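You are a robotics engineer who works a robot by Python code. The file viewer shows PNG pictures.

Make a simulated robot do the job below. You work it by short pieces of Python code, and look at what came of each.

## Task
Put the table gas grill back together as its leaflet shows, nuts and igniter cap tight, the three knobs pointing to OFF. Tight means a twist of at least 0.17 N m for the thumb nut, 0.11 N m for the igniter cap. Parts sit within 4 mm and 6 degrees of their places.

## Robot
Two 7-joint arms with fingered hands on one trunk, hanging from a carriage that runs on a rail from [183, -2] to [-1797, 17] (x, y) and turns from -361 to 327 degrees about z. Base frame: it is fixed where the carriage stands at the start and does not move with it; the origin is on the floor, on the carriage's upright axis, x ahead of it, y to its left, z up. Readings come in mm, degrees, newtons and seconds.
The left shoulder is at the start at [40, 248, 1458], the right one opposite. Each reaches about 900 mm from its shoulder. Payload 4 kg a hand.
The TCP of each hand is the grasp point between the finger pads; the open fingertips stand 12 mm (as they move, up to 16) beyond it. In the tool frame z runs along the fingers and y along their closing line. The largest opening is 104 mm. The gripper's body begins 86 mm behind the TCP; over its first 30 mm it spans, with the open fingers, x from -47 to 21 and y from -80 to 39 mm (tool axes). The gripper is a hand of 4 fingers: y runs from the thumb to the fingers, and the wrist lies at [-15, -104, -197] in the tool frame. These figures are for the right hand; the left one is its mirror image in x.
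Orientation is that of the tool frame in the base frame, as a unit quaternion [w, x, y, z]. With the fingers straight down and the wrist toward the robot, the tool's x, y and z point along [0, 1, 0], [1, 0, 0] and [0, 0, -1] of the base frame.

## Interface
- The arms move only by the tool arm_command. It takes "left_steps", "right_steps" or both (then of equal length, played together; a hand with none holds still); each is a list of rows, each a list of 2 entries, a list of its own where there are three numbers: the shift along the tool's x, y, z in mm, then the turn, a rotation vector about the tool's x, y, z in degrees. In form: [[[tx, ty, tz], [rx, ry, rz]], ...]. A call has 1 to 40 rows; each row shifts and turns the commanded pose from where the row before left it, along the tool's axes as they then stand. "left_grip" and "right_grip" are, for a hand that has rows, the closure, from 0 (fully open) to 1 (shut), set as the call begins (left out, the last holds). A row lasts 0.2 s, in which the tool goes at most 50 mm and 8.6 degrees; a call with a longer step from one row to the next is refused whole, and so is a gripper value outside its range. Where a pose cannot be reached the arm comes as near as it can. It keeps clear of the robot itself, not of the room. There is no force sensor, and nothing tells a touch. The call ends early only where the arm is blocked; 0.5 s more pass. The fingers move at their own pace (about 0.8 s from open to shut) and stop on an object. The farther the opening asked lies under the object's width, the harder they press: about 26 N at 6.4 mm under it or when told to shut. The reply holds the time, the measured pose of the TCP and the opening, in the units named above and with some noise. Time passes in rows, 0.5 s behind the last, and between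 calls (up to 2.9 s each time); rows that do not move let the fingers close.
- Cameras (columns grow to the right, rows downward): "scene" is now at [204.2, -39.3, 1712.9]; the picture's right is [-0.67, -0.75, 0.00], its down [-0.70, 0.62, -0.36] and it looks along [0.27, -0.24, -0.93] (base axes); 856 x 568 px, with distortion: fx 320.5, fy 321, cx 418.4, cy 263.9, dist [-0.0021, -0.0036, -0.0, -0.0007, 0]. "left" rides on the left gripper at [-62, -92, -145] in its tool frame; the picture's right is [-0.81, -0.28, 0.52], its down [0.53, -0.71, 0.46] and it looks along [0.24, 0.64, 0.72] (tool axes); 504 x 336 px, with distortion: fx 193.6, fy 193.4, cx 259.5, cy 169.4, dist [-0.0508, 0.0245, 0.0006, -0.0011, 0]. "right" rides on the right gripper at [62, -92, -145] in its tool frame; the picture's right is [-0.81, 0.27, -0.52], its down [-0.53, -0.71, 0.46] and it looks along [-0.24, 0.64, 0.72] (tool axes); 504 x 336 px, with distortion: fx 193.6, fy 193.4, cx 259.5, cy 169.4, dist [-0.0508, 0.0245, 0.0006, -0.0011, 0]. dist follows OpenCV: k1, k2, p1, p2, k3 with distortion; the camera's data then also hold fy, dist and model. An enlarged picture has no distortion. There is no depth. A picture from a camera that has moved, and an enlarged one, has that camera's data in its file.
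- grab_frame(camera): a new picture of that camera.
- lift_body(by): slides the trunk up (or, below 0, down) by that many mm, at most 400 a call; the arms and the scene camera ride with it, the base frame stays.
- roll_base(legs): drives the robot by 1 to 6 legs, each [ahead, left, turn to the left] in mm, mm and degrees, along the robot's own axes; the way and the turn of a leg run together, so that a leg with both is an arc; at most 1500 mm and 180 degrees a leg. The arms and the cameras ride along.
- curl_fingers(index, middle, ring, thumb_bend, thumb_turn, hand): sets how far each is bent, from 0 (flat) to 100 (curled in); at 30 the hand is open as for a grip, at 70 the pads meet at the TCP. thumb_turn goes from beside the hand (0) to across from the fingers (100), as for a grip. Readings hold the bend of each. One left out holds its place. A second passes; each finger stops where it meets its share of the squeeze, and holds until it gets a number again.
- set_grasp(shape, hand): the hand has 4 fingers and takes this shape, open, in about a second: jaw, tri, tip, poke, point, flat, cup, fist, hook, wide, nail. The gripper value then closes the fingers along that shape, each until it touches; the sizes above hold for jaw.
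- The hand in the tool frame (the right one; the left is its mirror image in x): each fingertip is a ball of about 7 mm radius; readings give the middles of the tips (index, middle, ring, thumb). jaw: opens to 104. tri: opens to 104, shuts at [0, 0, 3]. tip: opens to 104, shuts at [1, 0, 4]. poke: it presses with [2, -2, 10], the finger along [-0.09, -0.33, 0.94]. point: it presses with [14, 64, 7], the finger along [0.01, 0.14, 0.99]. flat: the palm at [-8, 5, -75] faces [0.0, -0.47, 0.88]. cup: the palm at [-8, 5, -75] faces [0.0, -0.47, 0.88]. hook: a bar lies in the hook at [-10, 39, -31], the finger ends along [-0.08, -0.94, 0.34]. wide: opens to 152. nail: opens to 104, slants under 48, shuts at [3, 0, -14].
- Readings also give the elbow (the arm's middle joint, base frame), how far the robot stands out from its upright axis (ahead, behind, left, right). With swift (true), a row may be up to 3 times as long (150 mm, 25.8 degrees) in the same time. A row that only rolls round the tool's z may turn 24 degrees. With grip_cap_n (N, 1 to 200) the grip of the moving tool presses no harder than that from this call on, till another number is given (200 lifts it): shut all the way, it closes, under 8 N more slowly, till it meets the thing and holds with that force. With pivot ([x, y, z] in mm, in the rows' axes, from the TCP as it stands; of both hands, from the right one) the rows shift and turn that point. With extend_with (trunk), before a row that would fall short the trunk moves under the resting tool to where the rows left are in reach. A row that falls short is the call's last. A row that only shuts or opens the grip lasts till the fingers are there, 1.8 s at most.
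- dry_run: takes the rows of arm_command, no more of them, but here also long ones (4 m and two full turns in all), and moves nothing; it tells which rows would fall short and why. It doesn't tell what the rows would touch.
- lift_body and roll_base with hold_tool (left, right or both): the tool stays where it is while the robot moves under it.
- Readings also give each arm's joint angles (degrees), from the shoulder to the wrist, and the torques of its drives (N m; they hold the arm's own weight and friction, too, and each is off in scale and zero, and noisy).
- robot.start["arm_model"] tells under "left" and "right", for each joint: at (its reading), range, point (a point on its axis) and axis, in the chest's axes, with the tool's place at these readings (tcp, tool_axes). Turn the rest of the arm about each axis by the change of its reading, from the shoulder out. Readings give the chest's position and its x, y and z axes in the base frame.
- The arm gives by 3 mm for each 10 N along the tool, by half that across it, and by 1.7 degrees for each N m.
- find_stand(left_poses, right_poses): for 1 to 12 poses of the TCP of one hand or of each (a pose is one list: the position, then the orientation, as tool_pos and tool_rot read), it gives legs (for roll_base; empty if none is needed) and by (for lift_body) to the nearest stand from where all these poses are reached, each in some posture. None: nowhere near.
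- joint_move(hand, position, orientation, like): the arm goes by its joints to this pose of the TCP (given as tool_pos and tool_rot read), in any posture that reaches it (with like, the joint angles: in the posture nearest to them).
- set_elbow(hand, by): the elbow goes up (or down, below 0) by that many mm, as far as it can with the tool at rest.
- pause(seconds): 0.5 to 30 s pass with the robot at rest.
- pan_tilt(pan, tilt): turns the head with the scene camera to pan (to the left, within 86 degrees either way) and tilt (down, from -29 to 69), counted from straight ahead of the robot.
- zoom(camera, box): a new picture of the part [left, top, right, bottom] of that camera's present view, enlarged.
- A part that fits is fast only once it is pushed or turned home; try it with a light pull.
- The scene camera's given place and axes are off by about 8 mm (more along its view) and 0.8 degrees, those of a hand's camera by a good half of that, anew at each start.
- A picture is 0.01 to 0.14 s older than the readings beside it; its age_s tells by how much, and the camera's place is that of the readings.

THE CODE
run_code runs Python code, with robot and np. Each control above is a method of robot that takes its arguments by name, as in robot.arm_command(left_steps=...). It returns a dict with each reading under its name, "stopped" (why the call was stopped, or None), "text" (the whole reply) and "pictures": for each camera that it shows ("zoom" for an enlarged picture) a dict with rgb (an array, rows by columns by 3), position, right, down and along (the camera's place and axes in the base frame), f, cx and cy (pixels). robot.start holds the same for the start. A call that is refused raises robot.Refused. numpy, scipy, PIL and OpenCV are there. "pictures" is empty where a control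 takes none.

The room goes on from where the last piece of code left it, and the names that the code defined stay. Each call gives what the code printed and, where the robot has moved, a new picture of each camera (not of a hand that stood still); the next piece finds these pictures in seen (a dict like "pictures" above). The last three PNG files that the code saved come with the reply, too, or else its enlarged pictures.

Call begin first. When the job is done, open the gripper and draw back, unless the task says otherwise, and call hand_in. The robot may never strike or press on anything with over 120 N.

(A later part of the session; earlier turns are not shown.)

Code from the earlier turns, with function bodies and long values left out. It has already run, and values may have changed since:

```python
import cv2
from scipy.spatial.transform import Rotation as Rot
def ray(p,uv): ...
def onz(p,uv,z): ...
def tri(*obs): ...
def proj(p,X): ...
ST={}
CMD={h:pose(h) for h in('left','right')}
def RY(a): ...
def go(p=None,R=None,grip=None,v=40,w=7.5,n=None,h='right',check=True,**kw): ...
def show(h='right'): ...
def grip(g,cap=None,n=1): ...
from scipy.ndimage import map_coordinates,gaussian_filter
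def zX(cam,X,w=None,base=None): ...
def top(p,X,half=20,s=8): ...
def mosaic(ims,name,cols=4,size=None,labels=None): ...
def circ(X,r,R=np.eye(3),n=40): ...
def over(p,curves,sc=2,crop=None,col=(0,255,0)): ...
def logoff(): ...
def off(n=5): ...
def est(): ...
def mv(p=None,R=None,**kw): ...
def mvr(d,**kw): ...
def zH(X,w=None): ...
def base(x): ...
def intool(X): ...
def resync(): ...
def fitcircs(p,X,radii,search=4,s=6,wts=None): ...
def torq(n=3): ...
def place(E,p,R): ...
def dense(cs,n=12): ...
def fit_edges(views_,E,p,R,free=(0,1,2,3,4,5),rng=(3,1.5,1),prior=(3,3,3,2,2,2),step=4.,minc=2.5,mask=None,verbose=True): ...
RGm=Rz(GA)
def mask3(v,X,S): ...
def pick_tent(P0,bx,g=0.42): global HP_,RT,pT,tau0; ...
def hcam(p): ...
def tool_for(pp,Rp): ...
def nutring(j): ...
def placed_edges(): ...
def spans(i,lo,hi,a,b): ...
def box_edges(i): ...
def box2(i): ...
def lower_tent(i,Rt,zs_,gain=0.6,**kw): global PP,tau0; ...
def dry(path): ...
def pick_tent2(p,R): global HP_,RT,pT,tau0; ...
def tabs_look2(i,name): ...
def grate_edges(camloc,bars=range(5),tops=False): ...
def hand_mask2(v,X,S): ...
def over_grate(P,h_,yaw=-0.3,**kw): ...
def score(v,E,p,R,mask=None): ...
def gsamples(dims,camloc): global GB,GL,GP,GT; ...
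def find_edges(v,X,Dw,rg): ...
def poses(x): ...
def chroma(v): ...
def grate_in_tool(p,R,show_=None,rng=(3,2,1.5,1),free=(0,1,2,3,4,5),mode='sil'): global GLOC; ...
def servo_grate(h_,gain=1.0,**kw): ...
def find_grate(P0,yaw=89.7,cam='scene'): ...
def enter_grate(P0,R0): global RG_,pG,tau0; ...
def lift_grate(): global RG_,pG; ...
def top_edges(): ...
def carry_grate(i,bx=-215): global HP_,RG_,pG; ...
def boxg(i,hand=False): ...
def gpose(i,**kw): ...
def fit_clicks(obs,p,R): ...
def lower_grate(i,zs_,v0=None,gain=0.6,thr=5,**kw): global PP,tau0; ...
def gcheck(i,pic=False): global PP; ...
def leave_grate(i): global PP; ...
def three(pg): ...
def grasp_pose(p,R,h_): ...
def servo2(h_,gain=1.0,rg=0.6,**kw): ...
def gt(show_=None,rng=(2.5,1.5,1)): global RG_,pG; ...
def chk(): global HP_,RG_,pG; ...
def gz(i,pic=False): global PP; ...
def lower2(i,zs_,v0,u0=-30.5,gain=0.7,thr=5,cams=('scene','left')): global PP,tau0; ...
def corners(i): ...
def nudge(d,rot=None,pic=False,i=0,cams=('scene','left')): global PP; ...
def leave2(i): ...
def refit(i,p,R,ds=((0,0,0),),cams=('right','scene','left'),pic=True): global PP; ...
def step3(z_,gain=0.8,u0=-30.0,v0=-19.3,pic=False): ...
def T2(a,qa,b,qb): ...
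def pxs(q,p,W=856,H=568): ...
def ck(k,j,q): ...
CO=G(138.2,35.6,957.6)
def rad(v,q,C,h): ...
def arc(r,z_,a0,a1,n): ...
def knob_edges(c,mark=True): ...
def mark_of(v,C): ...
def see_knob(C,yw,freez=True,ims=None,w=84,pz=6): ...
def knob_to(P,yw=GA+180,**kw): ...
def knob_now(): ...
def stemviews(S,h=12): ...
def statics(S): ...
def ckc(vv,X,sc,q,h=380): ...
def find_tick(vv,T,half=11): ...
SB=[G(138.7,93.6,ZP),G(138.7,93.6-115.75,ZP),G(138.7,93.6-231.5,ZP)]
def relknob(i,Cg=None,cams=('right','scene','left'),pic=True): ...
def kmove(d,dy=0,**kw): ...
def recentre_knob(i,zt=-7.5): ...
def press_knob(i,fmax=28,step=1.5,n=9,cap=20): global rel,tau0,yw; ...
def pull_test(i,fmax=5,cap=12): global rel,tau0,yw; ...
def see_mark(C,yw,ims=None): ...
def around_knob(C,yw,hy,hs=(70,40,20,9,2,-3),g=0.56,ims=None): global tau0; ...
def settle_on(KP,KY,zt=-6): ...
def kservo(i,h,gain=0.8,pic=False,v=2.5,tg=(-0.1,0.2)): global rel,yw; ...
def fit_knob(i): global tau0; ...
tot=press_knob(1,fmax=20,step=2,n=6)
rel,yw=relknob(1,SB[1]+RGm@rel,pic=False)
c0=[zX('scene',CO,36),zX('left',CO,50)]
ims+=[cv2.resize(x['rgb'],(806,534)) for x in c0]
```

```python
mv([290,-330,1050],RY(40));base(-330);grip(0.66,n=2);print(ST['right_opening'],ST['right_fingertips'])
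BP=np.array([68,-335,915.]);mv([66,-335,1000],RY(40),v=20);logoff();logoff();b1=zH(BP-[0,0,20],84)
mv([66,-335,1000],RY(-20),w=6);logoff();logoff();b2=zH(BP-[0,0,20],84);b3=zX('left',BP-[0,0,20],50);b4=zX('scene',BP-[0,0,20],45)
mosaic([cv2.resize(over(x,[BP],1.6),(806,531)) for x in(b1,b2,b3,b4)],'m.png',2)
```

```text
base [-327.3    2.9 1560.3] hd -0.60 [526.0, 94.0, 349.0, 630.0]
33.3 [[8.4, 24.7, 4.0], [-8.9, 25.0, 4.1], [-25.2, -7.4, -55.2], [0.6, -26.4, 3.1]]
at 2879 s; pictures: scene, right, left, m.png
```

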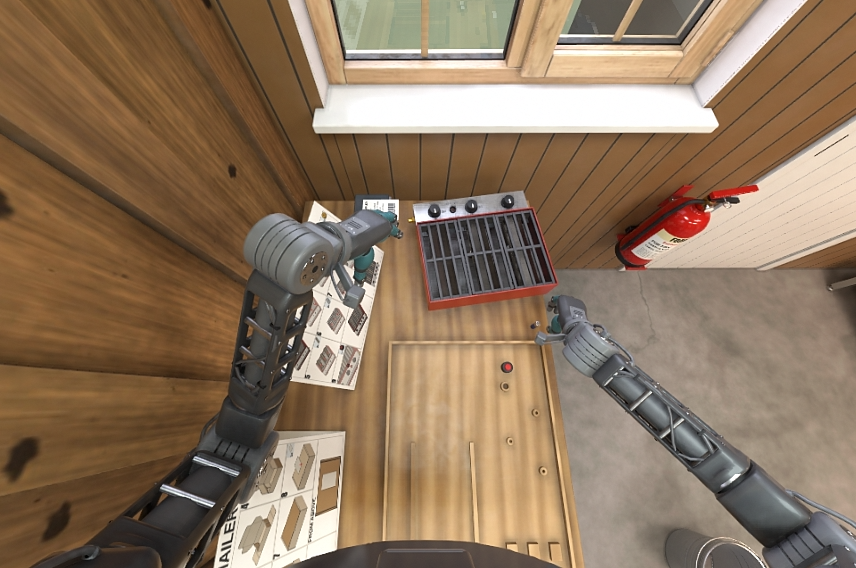

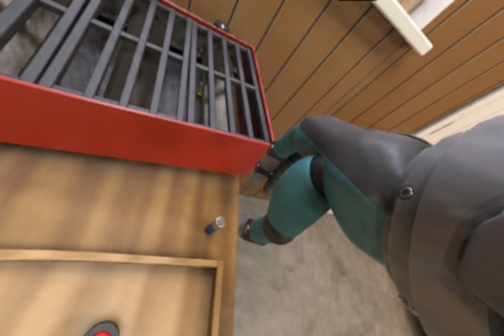

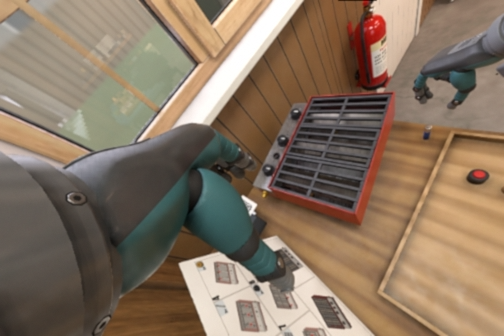

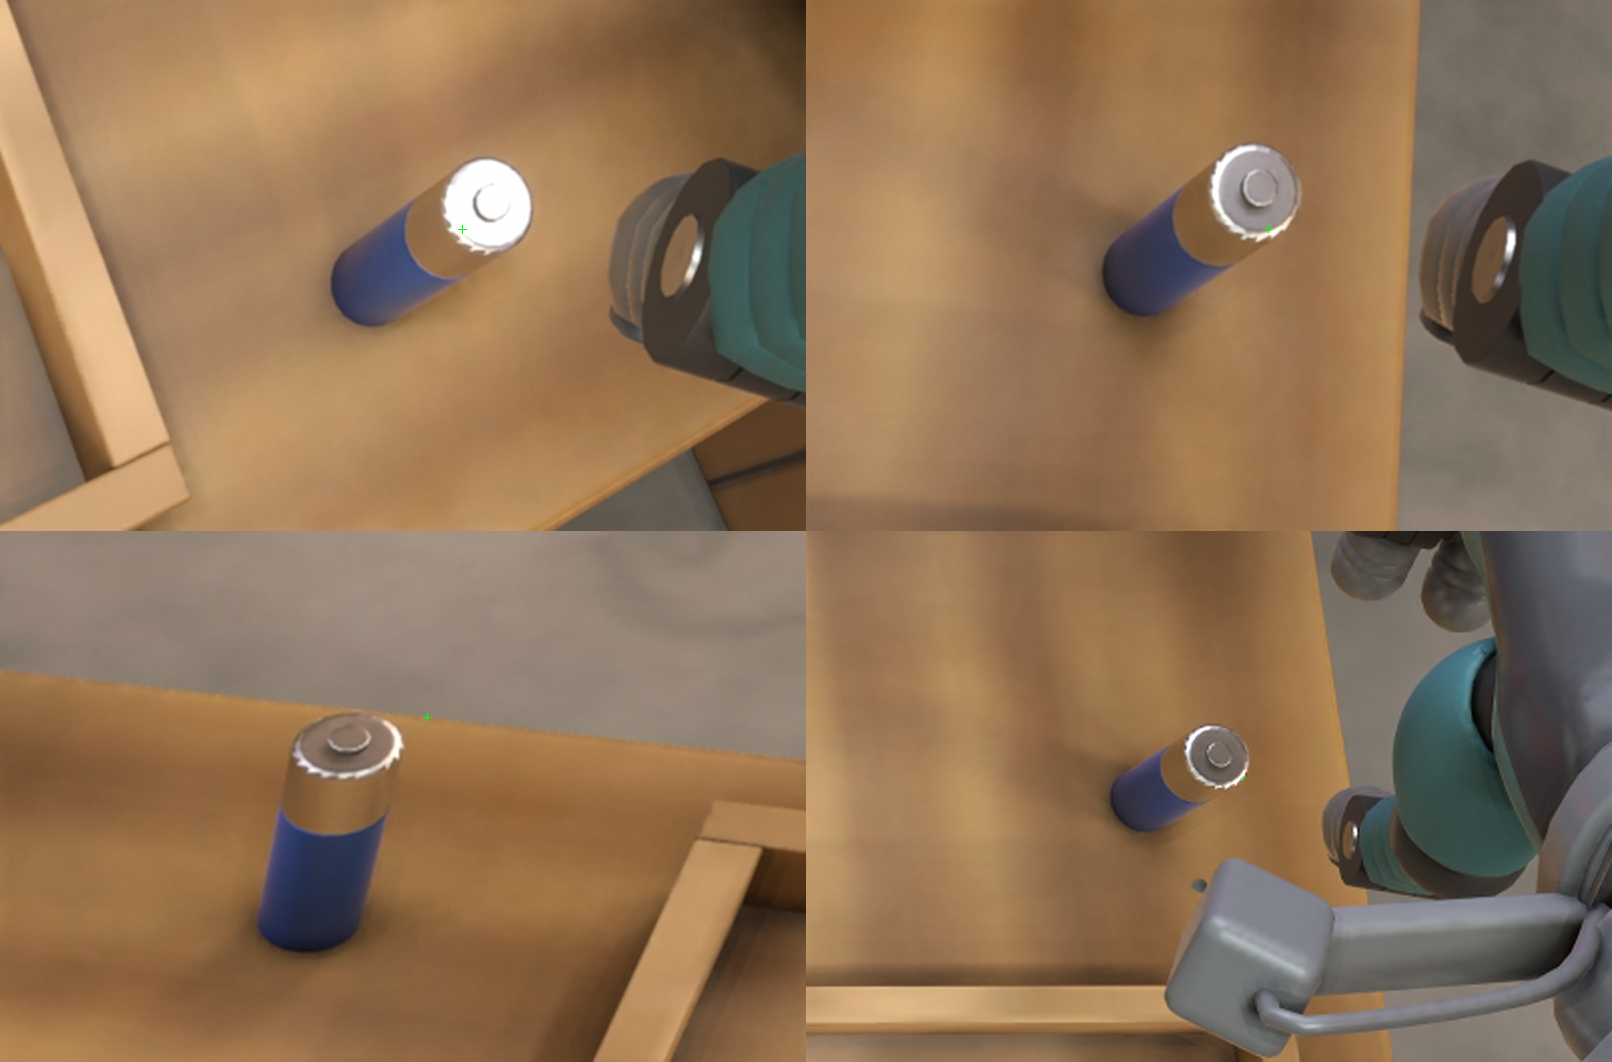

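```python
obt=[(x,pxs(q,x,806,531)) for x,q in((b1,(489,203)),(b2,(450,190)),(b3,(348,212)),(b4,(411,226)))]
obb=[(x,pxs(q,x,806,531)) for x,q in((b1,(372,285)),(b2,(336,274)),(b3,(310,395)),(b4,(337,270)))]
print(tri(*obt),tri(*obt[:2]),tri(*obb),tri(*obb[:2]))
for (x,qt),(_,qb) in zip(obt,obb):
    B0=onz(x,qb,864.5);o,d=ray(x,qt);t=np.linalg.lstsq(d[:2,None],B0[:2]-o[:2],rcond=None)[0][0];print(B0,o+t*d)
for zt in(908,914):
    for rr in(6.8,7.1,7.4): P,s=fitcircs(b2,onz(b2,obt[1][1],zt),[rr],2);print(zt,rr,P,round(s,2))
```

```text
(array([  75.2, -333.5,  909.3]), array([0.9, 1.7, 1.5, 1.7])) (array([  73.3, -333.3,  914.3]), array([0.2, 0.2])) (array([  75.4, -334.5,  858.9]), array([1.8, 2.1, 1.3, 1.6])) (array([  73.2, -334.3,  867. ]), array([0.7, 0.7]))
[  75.  -334.4  864.5] [  74.9 -333.2  911.7]
[  73.1 -334.7  864.5] [  73.9 -334.1  911.9]
[  75.4 -329.1  864.5] [  76.  -329.   914.1]
[  72.9 -331.7  864.5] [  73.1 -331.6  911.9]
908 6.8 [  74.9 -335.6  908. ] 4.58
908 7.1 [  75.  -335.8  908. ] 3.67
908 7.4 [  74.8 -336.4  908. ] 2.86
914 6.8 [  73.1 -333.4  914. ] 4.13
914 7.1 [  73.1 -333.9  914. ] 3.13
914 7.4 [  72.9 -334.3  914. ] 2.64
at 2879 s; pictures: none, as the robot has not moved
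```

```python
def see_batt(C,ims=None,search=3):
    vv=zH(C-[0,0,10],84);P,s=fitcircs(vv,C,[6.6],search)
    if ims is not None: ims.append(over(vv,[circ(P,7),circ(P-[0,0,47.5],7)],1.2,(P-[0,0,12],200)))
    print('  batt',P,'score %.1f'%s,'in tool',intool(P));return P
BP=np.array([74,-334,912.]);R=RY(60);grip(0.68,n=2);BG=np.array([0.1,2.3,0]);ims=[]
mv(BP+[0,0,80]-R@BG,R,w=6)
for h in(50,28,16):
    mv(BP+[0,0,h]-R@BG-off()[0],R,v=10);logoff();BP=see_batt(BP,ims,4)
print(ST['right_fingertips']);ims.append(cv2.resize(zX('left',BP,60)['rgb'],(600,400)));mosaic(ims,'m.png',2)
```

```text
batt [  74.  -333.1  912. ] score 5.1 in tool [-0.4  3.5 49.5]
  batt [  73.1 -332.2  912. ] score 4.5 in tool [ 0.6  2.5 27.4]
  batt [  71.9 -333.1  912. ] score 4.5 in tool [ 0.7  0.9 15.5]
[[9.3, 24.5, 4.1], [-9.0, 24.6, 4.1], [-25.2, -7.4, -55.2], [-0.3, -24.9, 2.7]]
at 2886 s; pictures: scene, right, m.png
```

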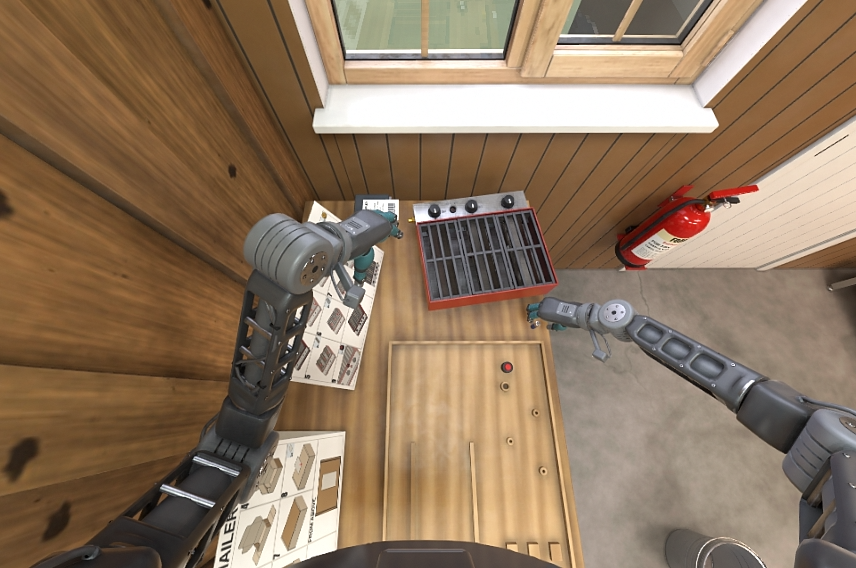

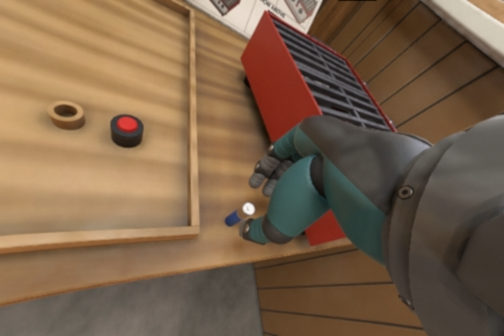

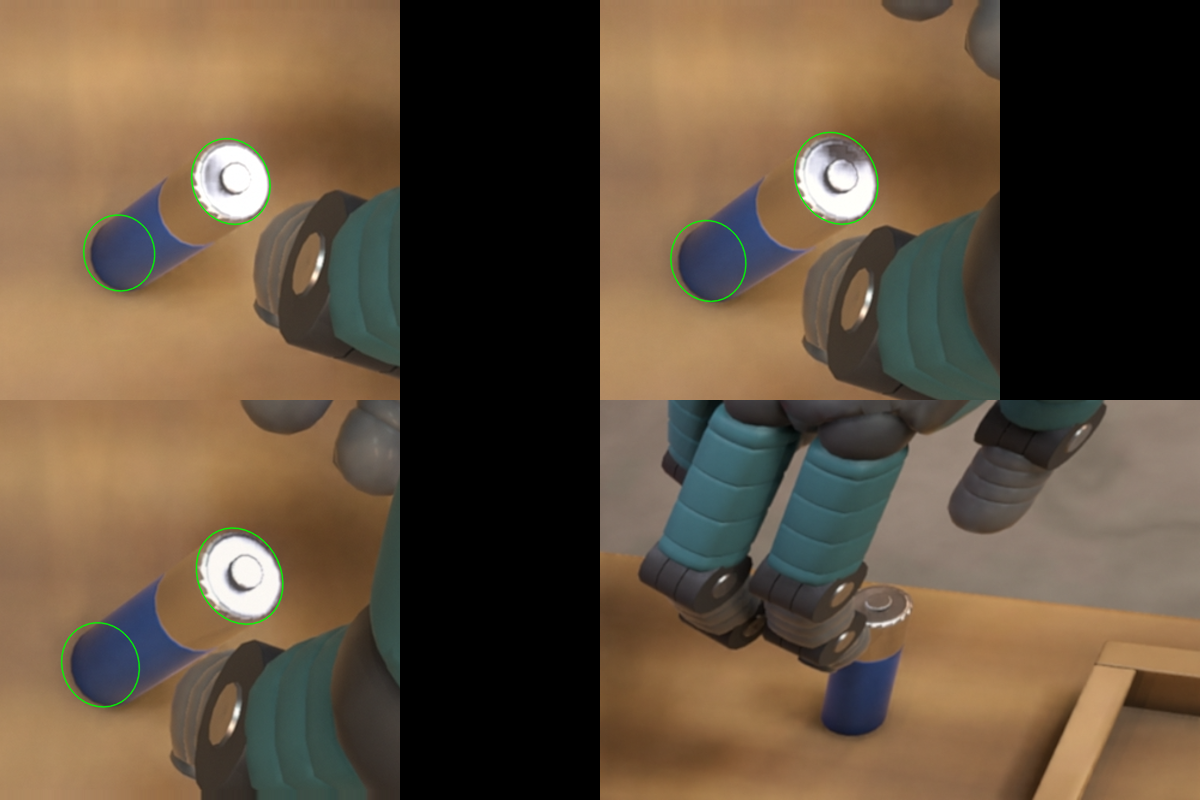

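```python
BP=see_batt(np.r_[BP[:2],911]);BG=np.array([0.1,2.6,0]);ims=[]
for h in(6,-4):
    mv(BP+[0,0,h]-R@BG-off()[0],R,v=5);logoff();BP=see_batt(BP,ims)
grip(0.8,cap=7,n=3);print(ST['right_opening'],ST['right_fingertips']);BP=see_batt(BP,ims)
t=intool(BP);go(CMD['right'][0]+R@np.r_[(t-BG)[:2]*0.8,0],v=2);logoff();BP=see_batt(BP,ims);ims.append(cv2.resize(zX('left',BP-[0,0,10],45)['rgb'],(600,400))[:,100:500]);ims.append(cv2.resize(zX('scene',BP-[0,0,10],30)['rgb'],(600,400))[:,100:500]);mosaic(ims,'m.png',3)
```

```text
batt [  72.5 -332.8  911. ] score 4.8 in tool [ 0.3  1.5 16.5]
  batt [  72.2 -332.8  911. ] score 4.7 in tool [0.6 2.6 6.2]
  batt [  72.  -333.3  911. ] score 4.7 in tool [ 0.2  1.5 -3.8]
19.2 [[9.3, 17.8, 4.4], [-8.4, 16.7, 3.4], [-25.2, -6.4, -55.6], [-0.1, -17.5, 3.2]]
  batt [  72.  -332.7  911. ] score 4.5 in tool [ 0.5  2.  -3.8]
  batt [  73.  -332.2  911. ] score 4.7 in tool [-0.2  3.6 -3.5]
at 2889 s; pictures: scene, right, m.png
```

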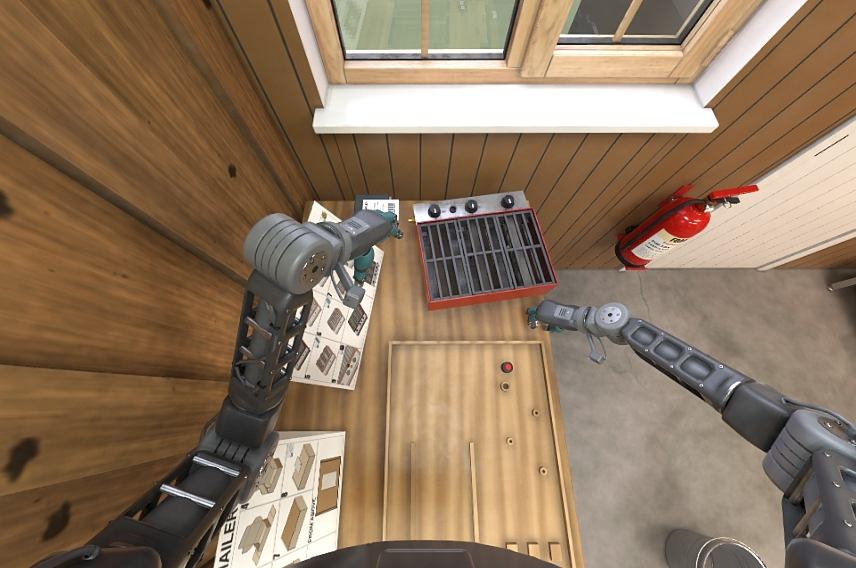

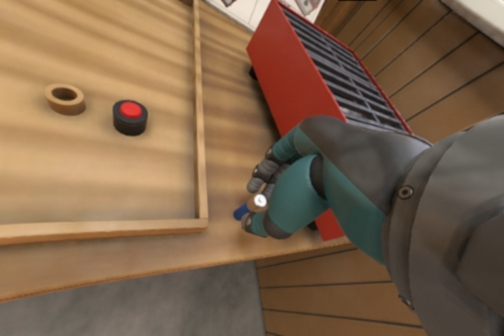

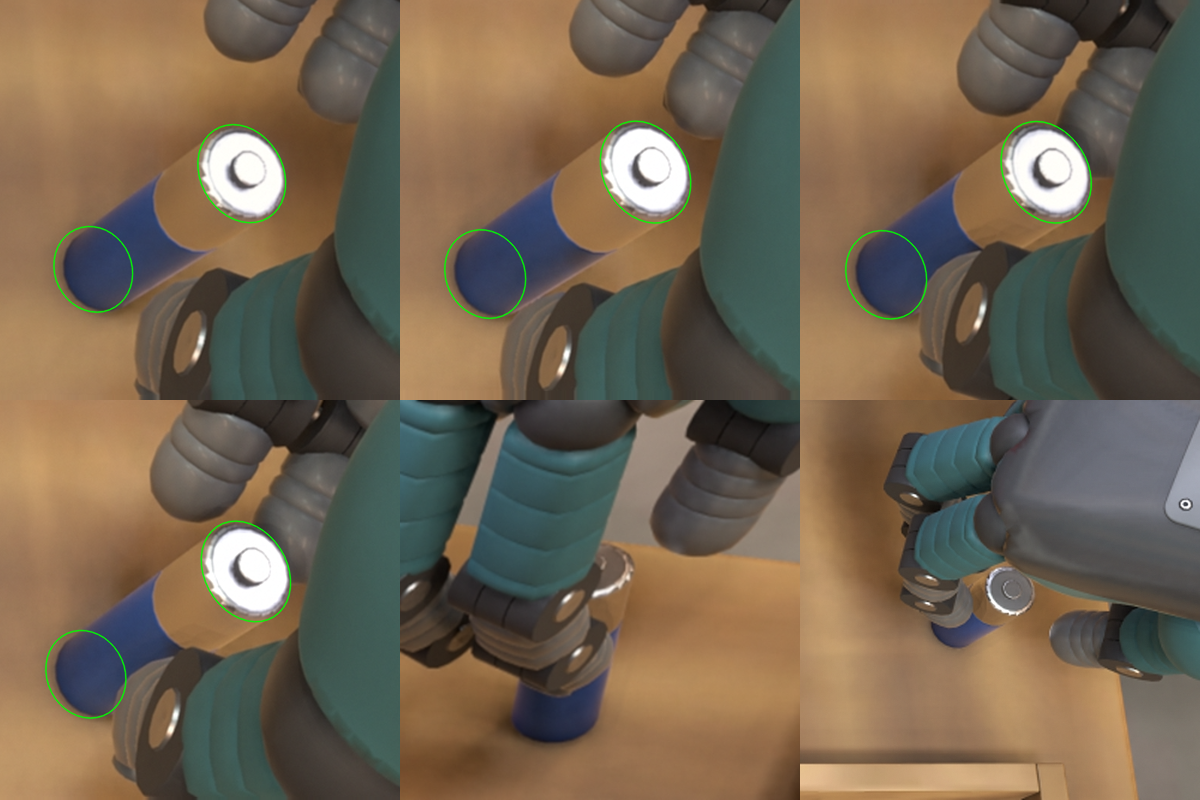

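```python
ims=[];go(CMD['right'][0]+R@[0,0.5,0],v=2);logoff();BP=see_batt(BP,ims)
grip(1.0,cap=7,n=5);print(ST['right_opening'],ST['right_fingertips']);BP=see_batt(BP,ims);BT=intool(BP)
mvr([0,0,4],v=2);BP=see_batt(BP+[0,0,4],ims);mvr([0,0,8],v=4);BP=see_batt(BP+[0,0,8],ims);print(ST['right_opening'],ST['right_fingertips'])
ims.append(cv2.resize(zX('left',BP-[0,0,20],45)['rgb'],(600,400))[:,100:500]);ims.append(cv2.resize(zX('scene',BP-[0,0,15],30)['rgb'],(600,400))[:,100:500]);mosaic(ims,'m.png',3)
```

```text
batt [  73.1 -332.7  911. ] score 4.6 in tool [-0.6  3.  -3.7]
3.5 [[8.8, 8.1, 3.9], [-9.2, 9.6, 4.8], [-25.0, -7.5, -61.2], [1.3, -11.9, 2.2]]
  batt [  71.4 -335.5  911. ] score 3.5 in tool [-0.6 -0.3 -3.7]
  batt [  71.2 -335.6  915. ] score 3.5 in tool [-0.6 -0.3 -3.9]
  batt [  71.2 -335.8  923. ] score 3.5 in tool [-0.6 -0.2 -3.8]
3.5 [[8.8, 8.1, 3.9], [-9.2, 9.6, 4.8], [-24.9, -4.9, -63.9], [1.3, -11.9, 2.2]]
at 2893 s; pictures: scene, right, m.png
```

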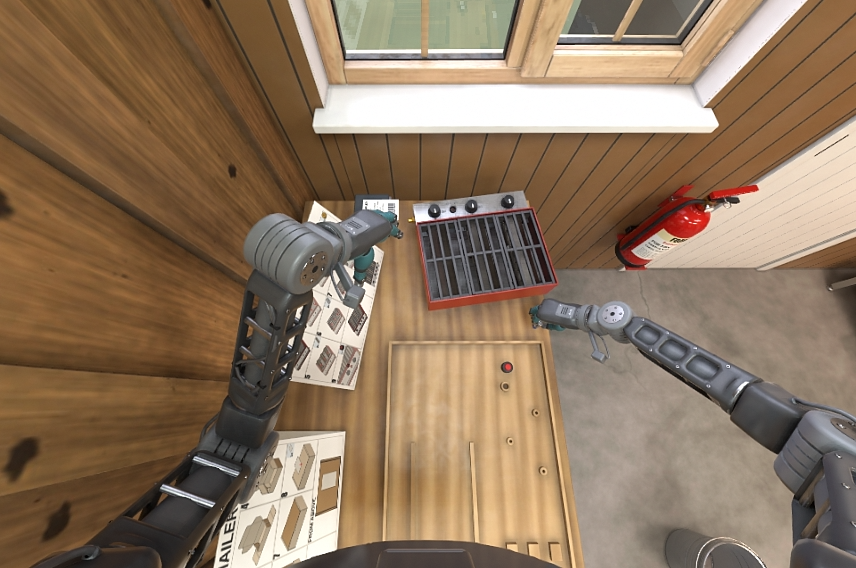

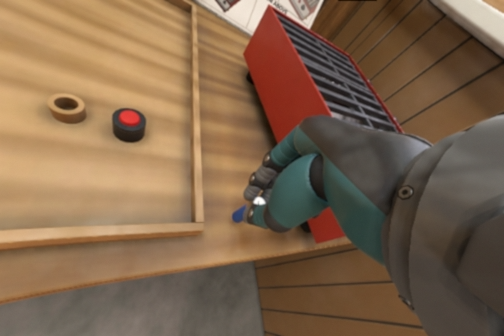

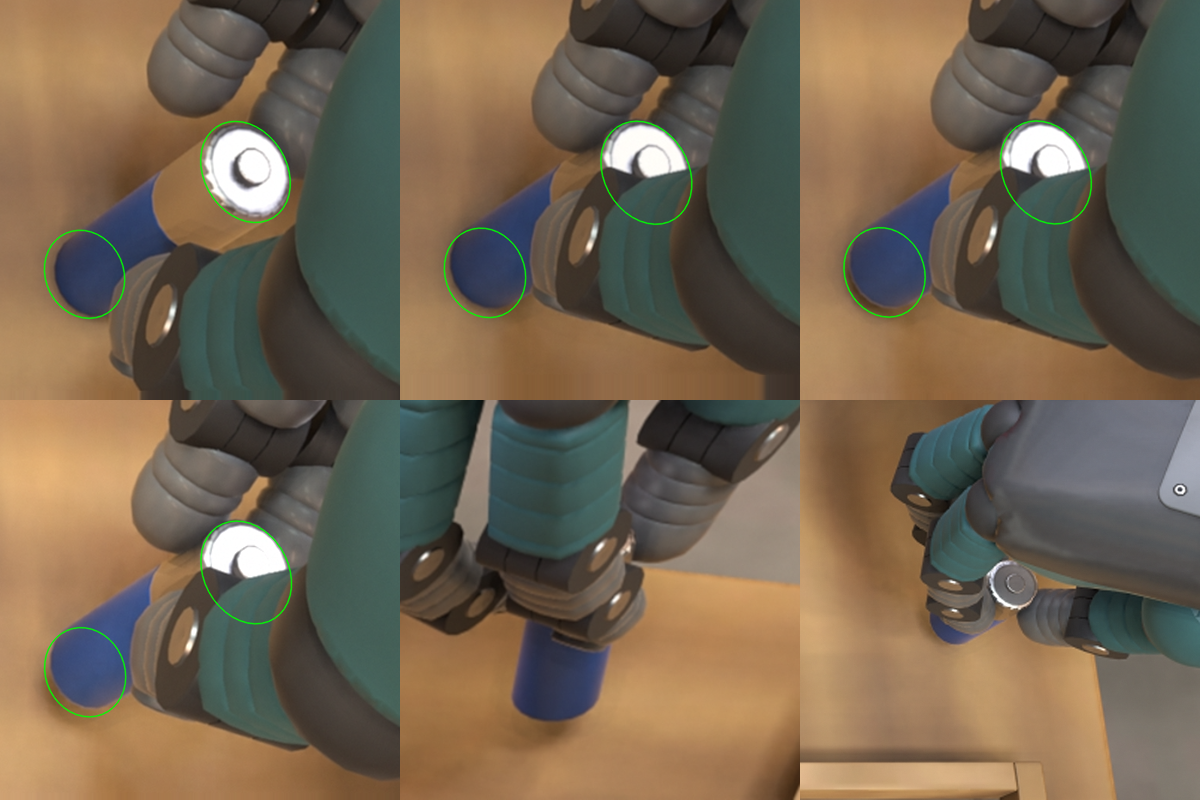

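```python
BT=np.array([-0.6,-0.3,-3.8]);BL=45.7;BF=BT+[0,1.5,BL]
mv(np.r_[CMD['right'][0][:2],1070],v=20);mv([66,-250,1070],v=20);base(-85);logoff();print(ST['right_opening'])
def colfit(vv,C=None,search=3.5):
    P,s=fitcircs(vv,CO if C is None else C,[7.7,10.2],search);return P,s
CS={}
for cam in('scene','left'):
    vv=zX(cam,CO,36 if cam=='scene' else 55);CS[cam]=colfit(vv,search=7);print(cam,CS[cam][0]-CO,CS[cam][1])
R=RY(60);mv(CO+[0,0,62]-R@BF-off()[0],R,v=25);mv(CO+[0,0,22]-R@BF-off()[0],R,v=10);logoff();show()
def bviews():
    pe,Re=est();F=pe+Re@BF;M=(F+CO)/2+[0,0,8];return dict(right=zH(M,100),scene=zX('scene',M,36),left=zX('left',M,55))
bv=bviews();mosaic([cv2.resize(over(x,[circ(CO,10.2),circ(CO,7.7)],1.6),(806,531)) for x in bv.values()],'m.png',2)
```

```text
base [ -89.1    0.7 1560.1] hd -0.33 [526.0, 94.0, 348.0, 615.0]
3.5
scene [-2.1  0.3  0. ] 3.4438777722986655
left [-3.8  2.4  0. ] 3.4824182899174128
t 2902.7 pos [ 419.9 -107.7 1022.6] yaw 60.1 err [-1.7 -1.1  1.6] [0.06, 0.22, 0.09] open 3.5 q [46.3, 38.0, -82.2, 82.0, 71.8, -31.1, -21.8] elb [149.7, -422.6, 1373.4]
at 2903 s; pictures: scene, right, left, m.png
```

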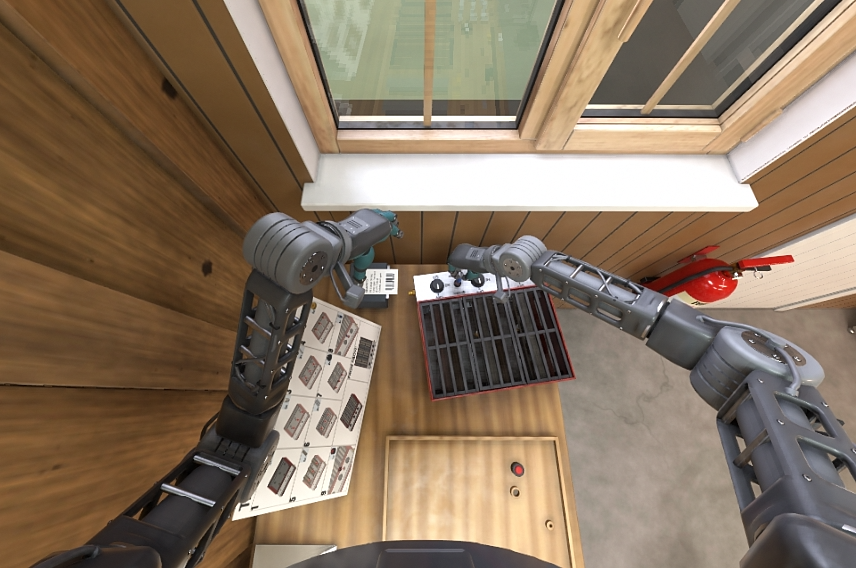

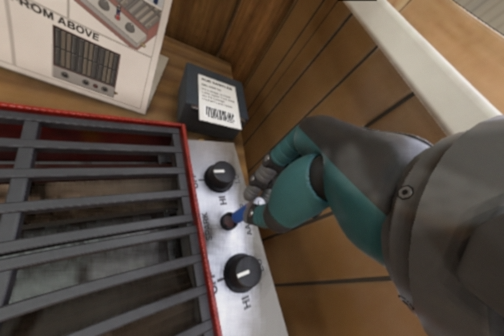

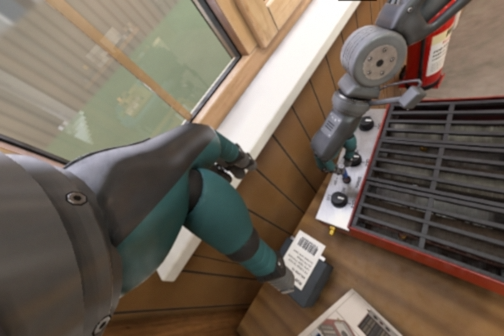

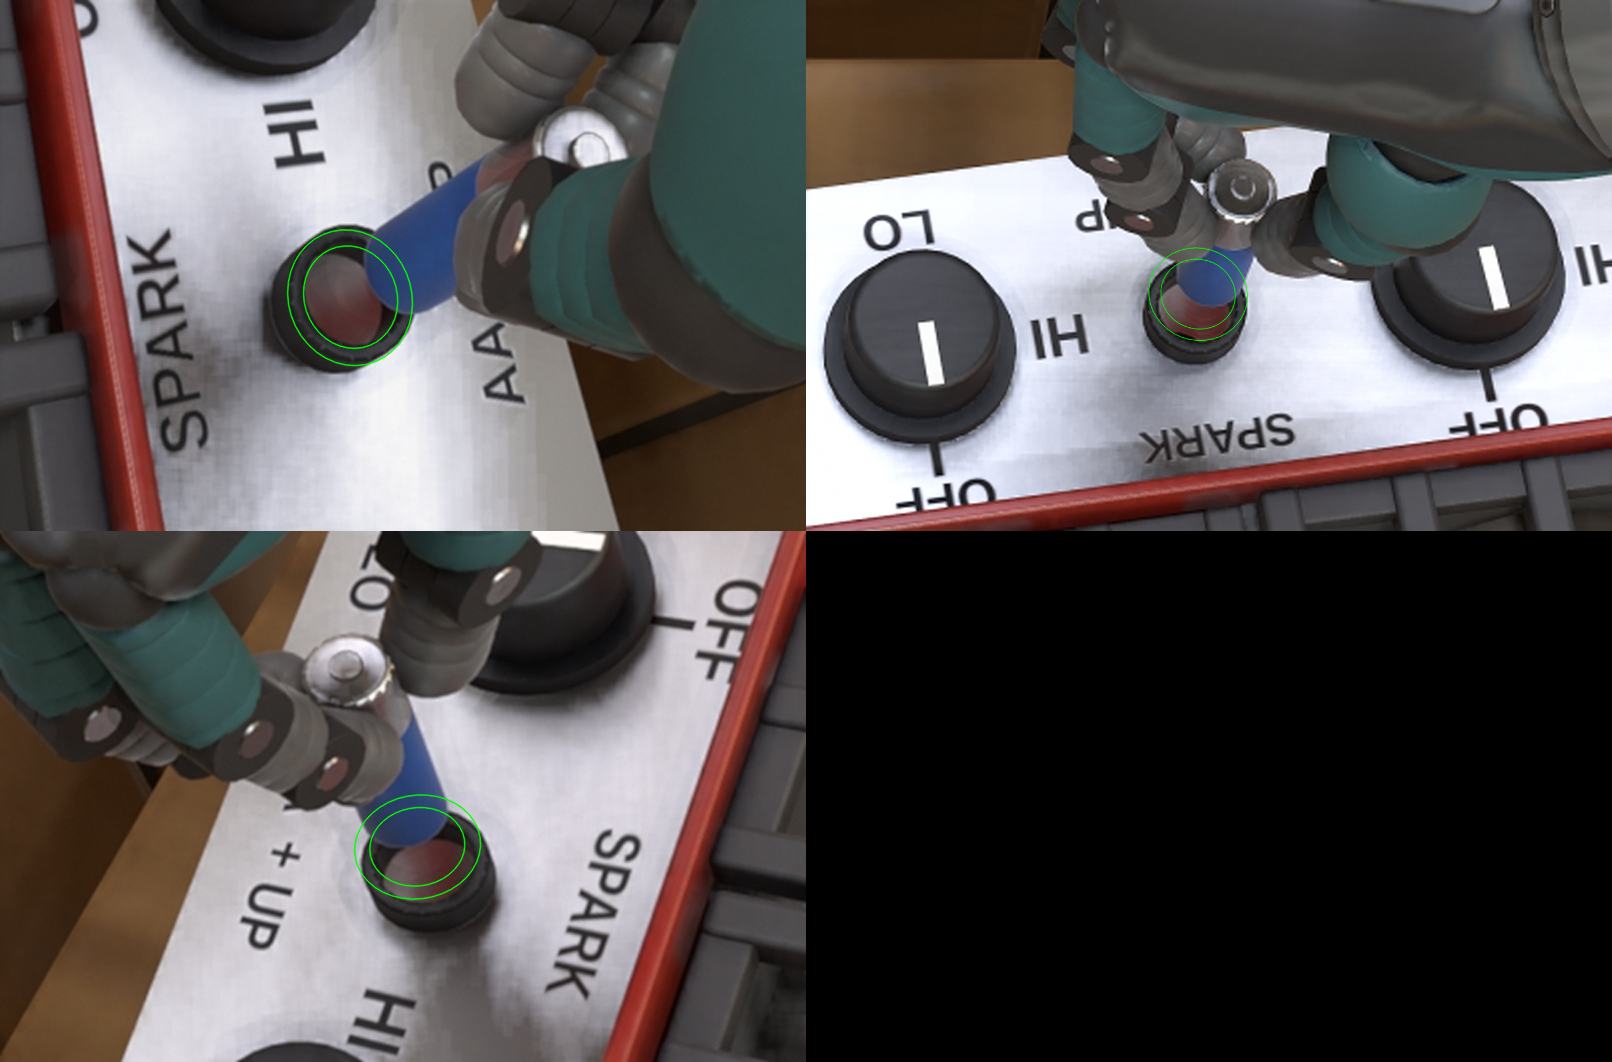

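```python
from scipy.optimize import least_squares
BR_r=6.9
def regcol(vv,cam):
    C0=CS[cam][0] if cam in CS else CO;P,s=colfit(vv,C0,1.5 if cam in CS else 3.5);q=dict(vv);q['position']=vv['position']+(CO-P);q['sh']=P-C0;q['s']=s;return q
def bluepts(vv):
    c=vv['rgb'].astype(float);b=gaussian_filter((c[...,2]-c[...,0])/(c.sum(-1)/3+20),0.8);m=(b>0.33)&(c[...,2]>c[...,1]*1.15)
    n,lab,stt,cen=cv2.connectedComponentsWithStats(m.astype(np.uint8))
    if n<2: return np.zeros((0,2))
    k=1+stt[1:,4].argmax();cs,_=cv2.findContours(cv2.resize((lab==k).astype(np.uint8)*255,None,fx=2,fy=2,interpolation=cv2.INTER_LINEAR)//128,cv2.RETR_EXTERNAL,cv2.CHAIN_APPROX_NONE)
    P=(max(cs,key=len)[:,0,:]+.5)/2-.5;return P[::max(1,len(P)//90)]
def cyl_sd(o,D,F,a,r):
    t0=((F-o)@D.T);ts=t0[:,None]+np.linspace(-55,15,281)[None];X=o+ts[...,None]*D[:,None]-F;s=X@a;rho=np.sqrt(np.maximum((X**2).sum(-1)-s**2,0))
    dr=rho-(r-.5);ds=-(s-.5);return (np.where((dr>0)&(ds>0),np.hypot(dr,ds),np.maximum(dr,ds))-.5).min(1)
def relbatt(pic=True,foot=True):
    global BT,BF
    pe,Re=est();T=pe+Re@BT;F=pe+Re@BF;bv={k:regcol(x,k) for k,x in bviews().items()};sh=bv['right']['position']-hcam(bv['right'])['position'];T=T+sh;F=F+sh
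    ob=[];Tg=T
    for it in range(2):
        ob=[]
        for k,x in bv.items():
            P,s=fitcircs(x,Tg,[6.6,2.55],3.5 if it==0 else 1.2);ob.append((x,proj(x,P)))
        Tg,r=tri(*ob)
    F=F+Tg-T;T=Tg;rays=[]
    for k,x in bv.items():
        P=bluepts(x)
        if len(P): rays.append((x['position'],np.array([ray(x,q)[1] for q in P])))
    def res(y):
        Fn=np.r_[y[:2],y[2]];a=(T-Fn)/np.linalg.norm(T-Fn);return np.concatenate([cyl_sd(o,D,Fn,a,BR_r) for o,D in rays]+[[(np.linalg.norm(T-Fn)-BL)*1.0]])
    y=F
    for fs in(1.0,0.4,0.2): y=least_squares(res,y,loss='cauchy',f_scale=fs,diff_step=1e-4).x
    rr=res(y);F=y;a=(T-F)/np.linalg.norm(T-F)
    print('  top',np.round(RGm.T@(T-CO),2).tolist(),'res',np.round(r,2).tolist(),'foot',np.round(RGm.T@(F-CO),2).tolist(),'lean',np.round(np.degrees((RGm.T@a)[:2]),1).tolist(),'L %.1f inl %.2f'%(np.linalg.norm(T-F),np.mean(np.abs(rr)<.25)),'reg',[np.round(x['sh'][:2],1).tolist() for x in bv.values()])
    BT=intool(T-sh);BF=intool(F-sh)
    if pic:
        Rb=Rot.align_vectors([a],[[0,0,1]])[0].as_matrix();mosaic([over(x,[circ(CO,10.2),circ(CO,7.7),circ(T,6.9,Rb),circ(F,6.9,Rb)],1.6 if k!='scene' else .94,((F+CO)/2+[0,0,12],265)) for k,x in bv.items()],'m.png',3)
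    return T,F
T_,F_=relbatt();T_,F_=relbatt();print(BT,BF)
```

```text
top [0.6, -0.9, 68.49] res [0.29, 0.5, 0.43] foot [1.46, -0.99, 15.87] lean [-0.9, 0.1] L 52.6 inl 0.43 reg [[0.6, 0.7], [-0.4, -0.1], [1.5, -0.3]]
  top [0.72, -0.84, 68.32] res [0.28, 0.54, 0.42] foot [1.53, -1.06, 15.73] lean [-0.9, 0.2] L 52.6 inl 0.45 reg [[0.5, 0.8], [-0.4, -0.1], [1.5, -0.5]]
[-2.   2.6 -4.6] [-2.8  2.9 48. ]
at 2903 s; pictures: m.png
```

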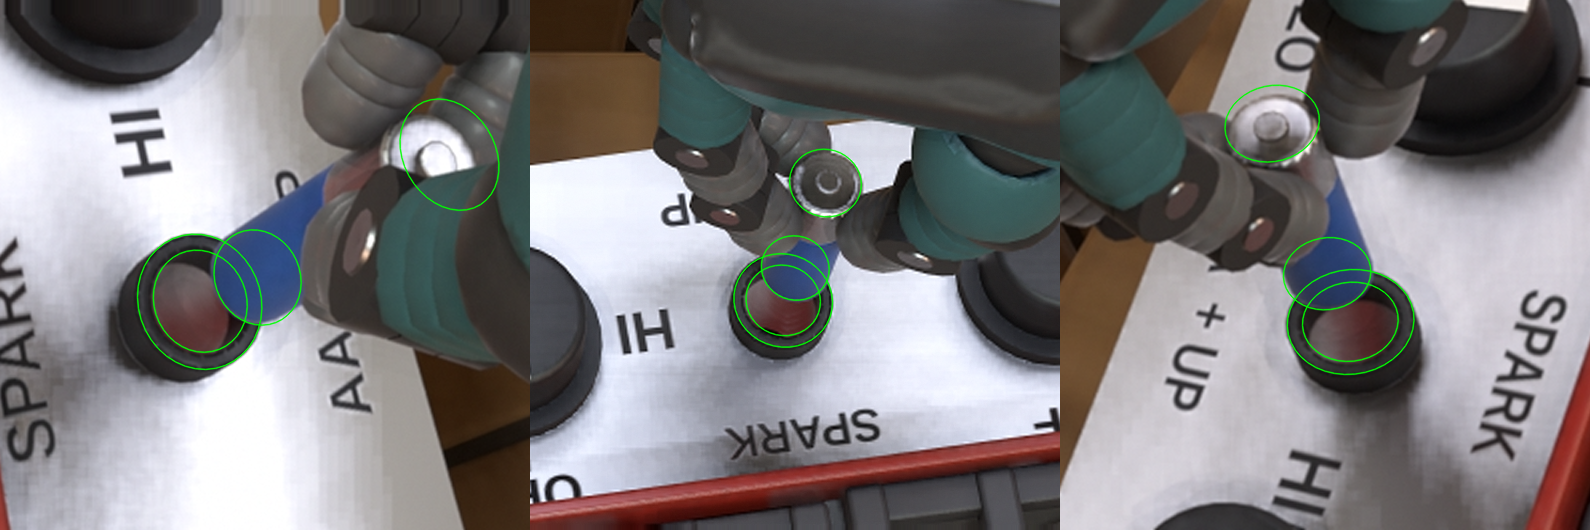

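```python
for cam in('scene','left'):
    P,s=colfit(bv[cam],CS[cam][0],3);print(cam,P-CS[cam][0],s)
rb={k:regcol(x,k) for k,x in bv.items()}
N,r=tri(*[(rb[k],pxs(q,rb[k],806,531)) for k,q in dict(right=(591,149),scene=(438,186),left=(344,133)).items()]);print(RGm.T@(N-CO),r)
ims=[]
for k,x in rb.items():
    im=np.ascontiguousarray(top(x,CO,16,14));
    for rr in(7.7,10.2): cv2.circle(im,(224,224),int(rr*14),(0,255,0),1)
    ims.append(im)
for k,x in rb.items():
    im=np.ascontiguousarray(top(x,N-[0,0,1.3],16,14));
    for rr in(2.6,6.9): cv2.circle(im,(224,224),int(rr*14),(0,255,0),1)
    ims.append(im)
mosaic(ims,'m.png',3)
```

```text
scene [-3.1  1.   0. ] 2.7709855655487994
left [ 1.5 -0.3  0. ] 2.5278191531214063
[ 1.1 -1.3 66.6] [1.1 0.9 0.3]
at 2903 s; pictures: m.png
```

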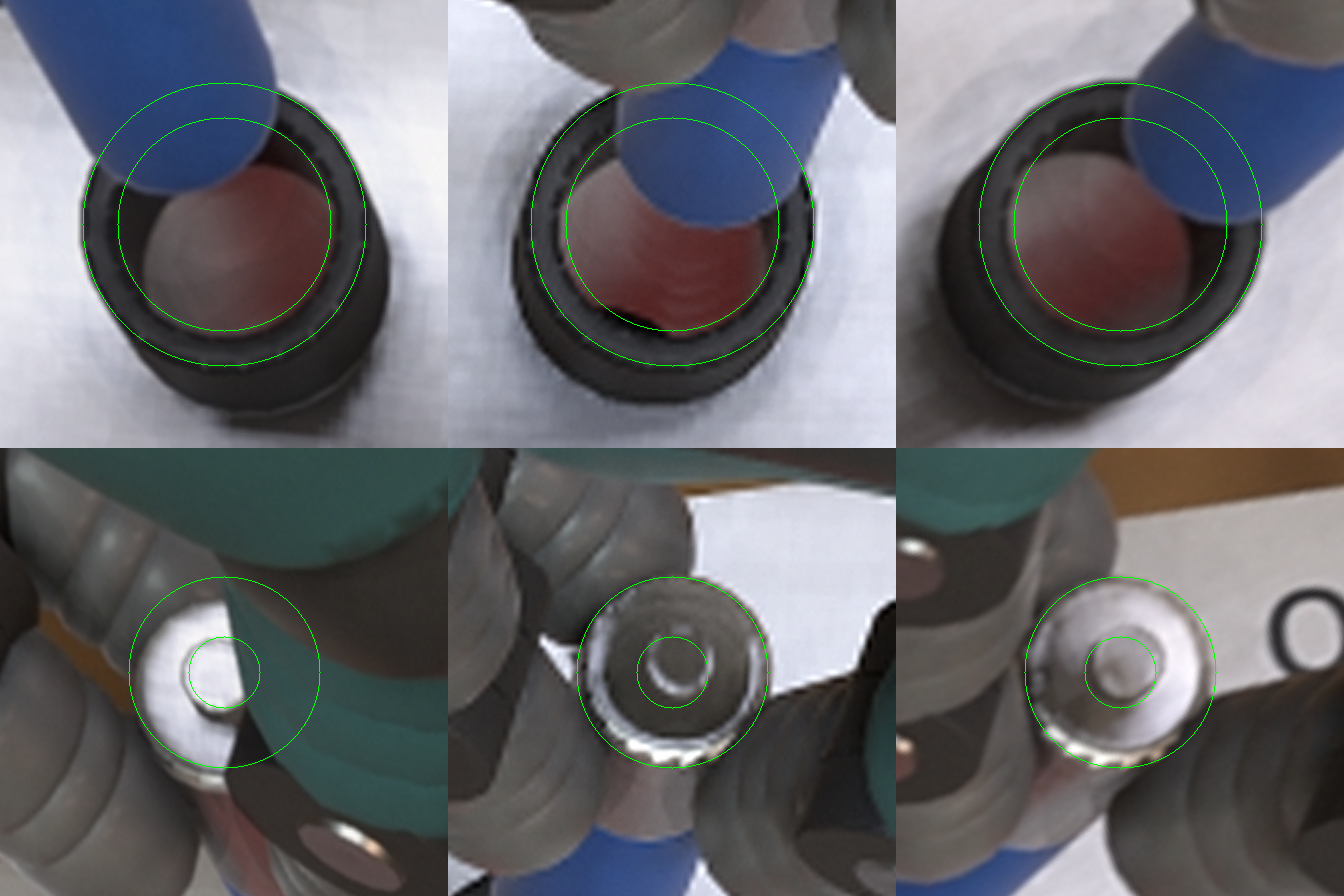

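```python
def footfit(rb,F0,T):
    rays=[]
    for k,x in rb.items():
        P=bluepts(x)
        if len(P): rays.append((x['position'],np.array([ray(x,q)[1] for q in P])))
    def res(y):
        a=(T-y)/np.linalg.norm(T-y);return np.concatenate([cyl_sd(o,D,y,a,BR_r) for o,D in rays])
    y=F0
    for fs in(1.0,0.4,0.2): y=least_squares(res,y,loss='cauchy',f_scale=fs,diff_step=1e-4).x
    return y,np.mean(np.abs(res(y))<.25)
T_=N-[0,0,1.3];F_,q=footfit(rb,T_-[0,0,48],T_);print(RGm.T@(T_-CO),RGm.T@(F_-CO),q)
d=(CO+[0,0,5])-F_;go(CMD['right'][0]+d,v=4);logoff();T_=T_+d;F_=F_+d
def blook(pic=True):
    global F_,T_,rb
    M=(F_+CO)/2+[0,0,8];bv=dict(right=zH(M,100),scene=zX('scene',M,36),left=zX('left',M,55));rb={}
    for k,x in bv.items():
        E=arc(10.3,0,0,360,24)+arc(7.85,0,0,360,24);a=np.degrees(np.arctan2(*(x['position']-CO)[[1,0]]));E=arc(10.35,0,a+75,a+115,4)+arc(10.35,0,a-115,a-75,4)+arc(10.35,-8.5,a-70,a+70,12)+arc(7.85,0,a-60,a+60,10)
        C0=CS[k][0] if k in CS else CO;P,_=fit_edges([x],E,C0,np.eye(3),free=(0,1),prior=(5,5,5,1,1,1),rng=(2,1.2,.8),step=.8,verbose=False)
        y=dict(x);y['position']=x['position']+(CO-P);y['sh']=P-C0;y['E']=E;rb[k]=y
    Fn,q=footfit(rb,F_,T_);T_=T_+(Fn-F_);F_=Fn;print('  foot',np.round(RGm.T@(F_-CO),2).tolist(),'inl %.2f'%q,'reg',[np.round(x['sh'][:2],1).tolist() for x in rb.values()])
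    if pic: mosaic([over(x,dense(place(x['E'],CO,np.eye(3)),2)+[circ(F_,6.9)],2.6 if k!='scene' else 1.8,(CO+[0,0,6],265)) for k,x in rb.items()]+[over(x,[],2.6 if k!='scene' else 1.8,(CO+[0,0,6],265)) for k,x in rb.items()],'m.png',3)
blook()
```

```text
[ 1.1 -1.3 65.3] [ 1.3 -0.9 16. ] 0.4389438943894389
  foot [0.7, -0.12, 5.05] inl 0.35 reg [[-0.3, 0.7], [-0.5, 0.2], [1.6, -0.4]]
at 2904 s; pictures: scene, right, m.png
```

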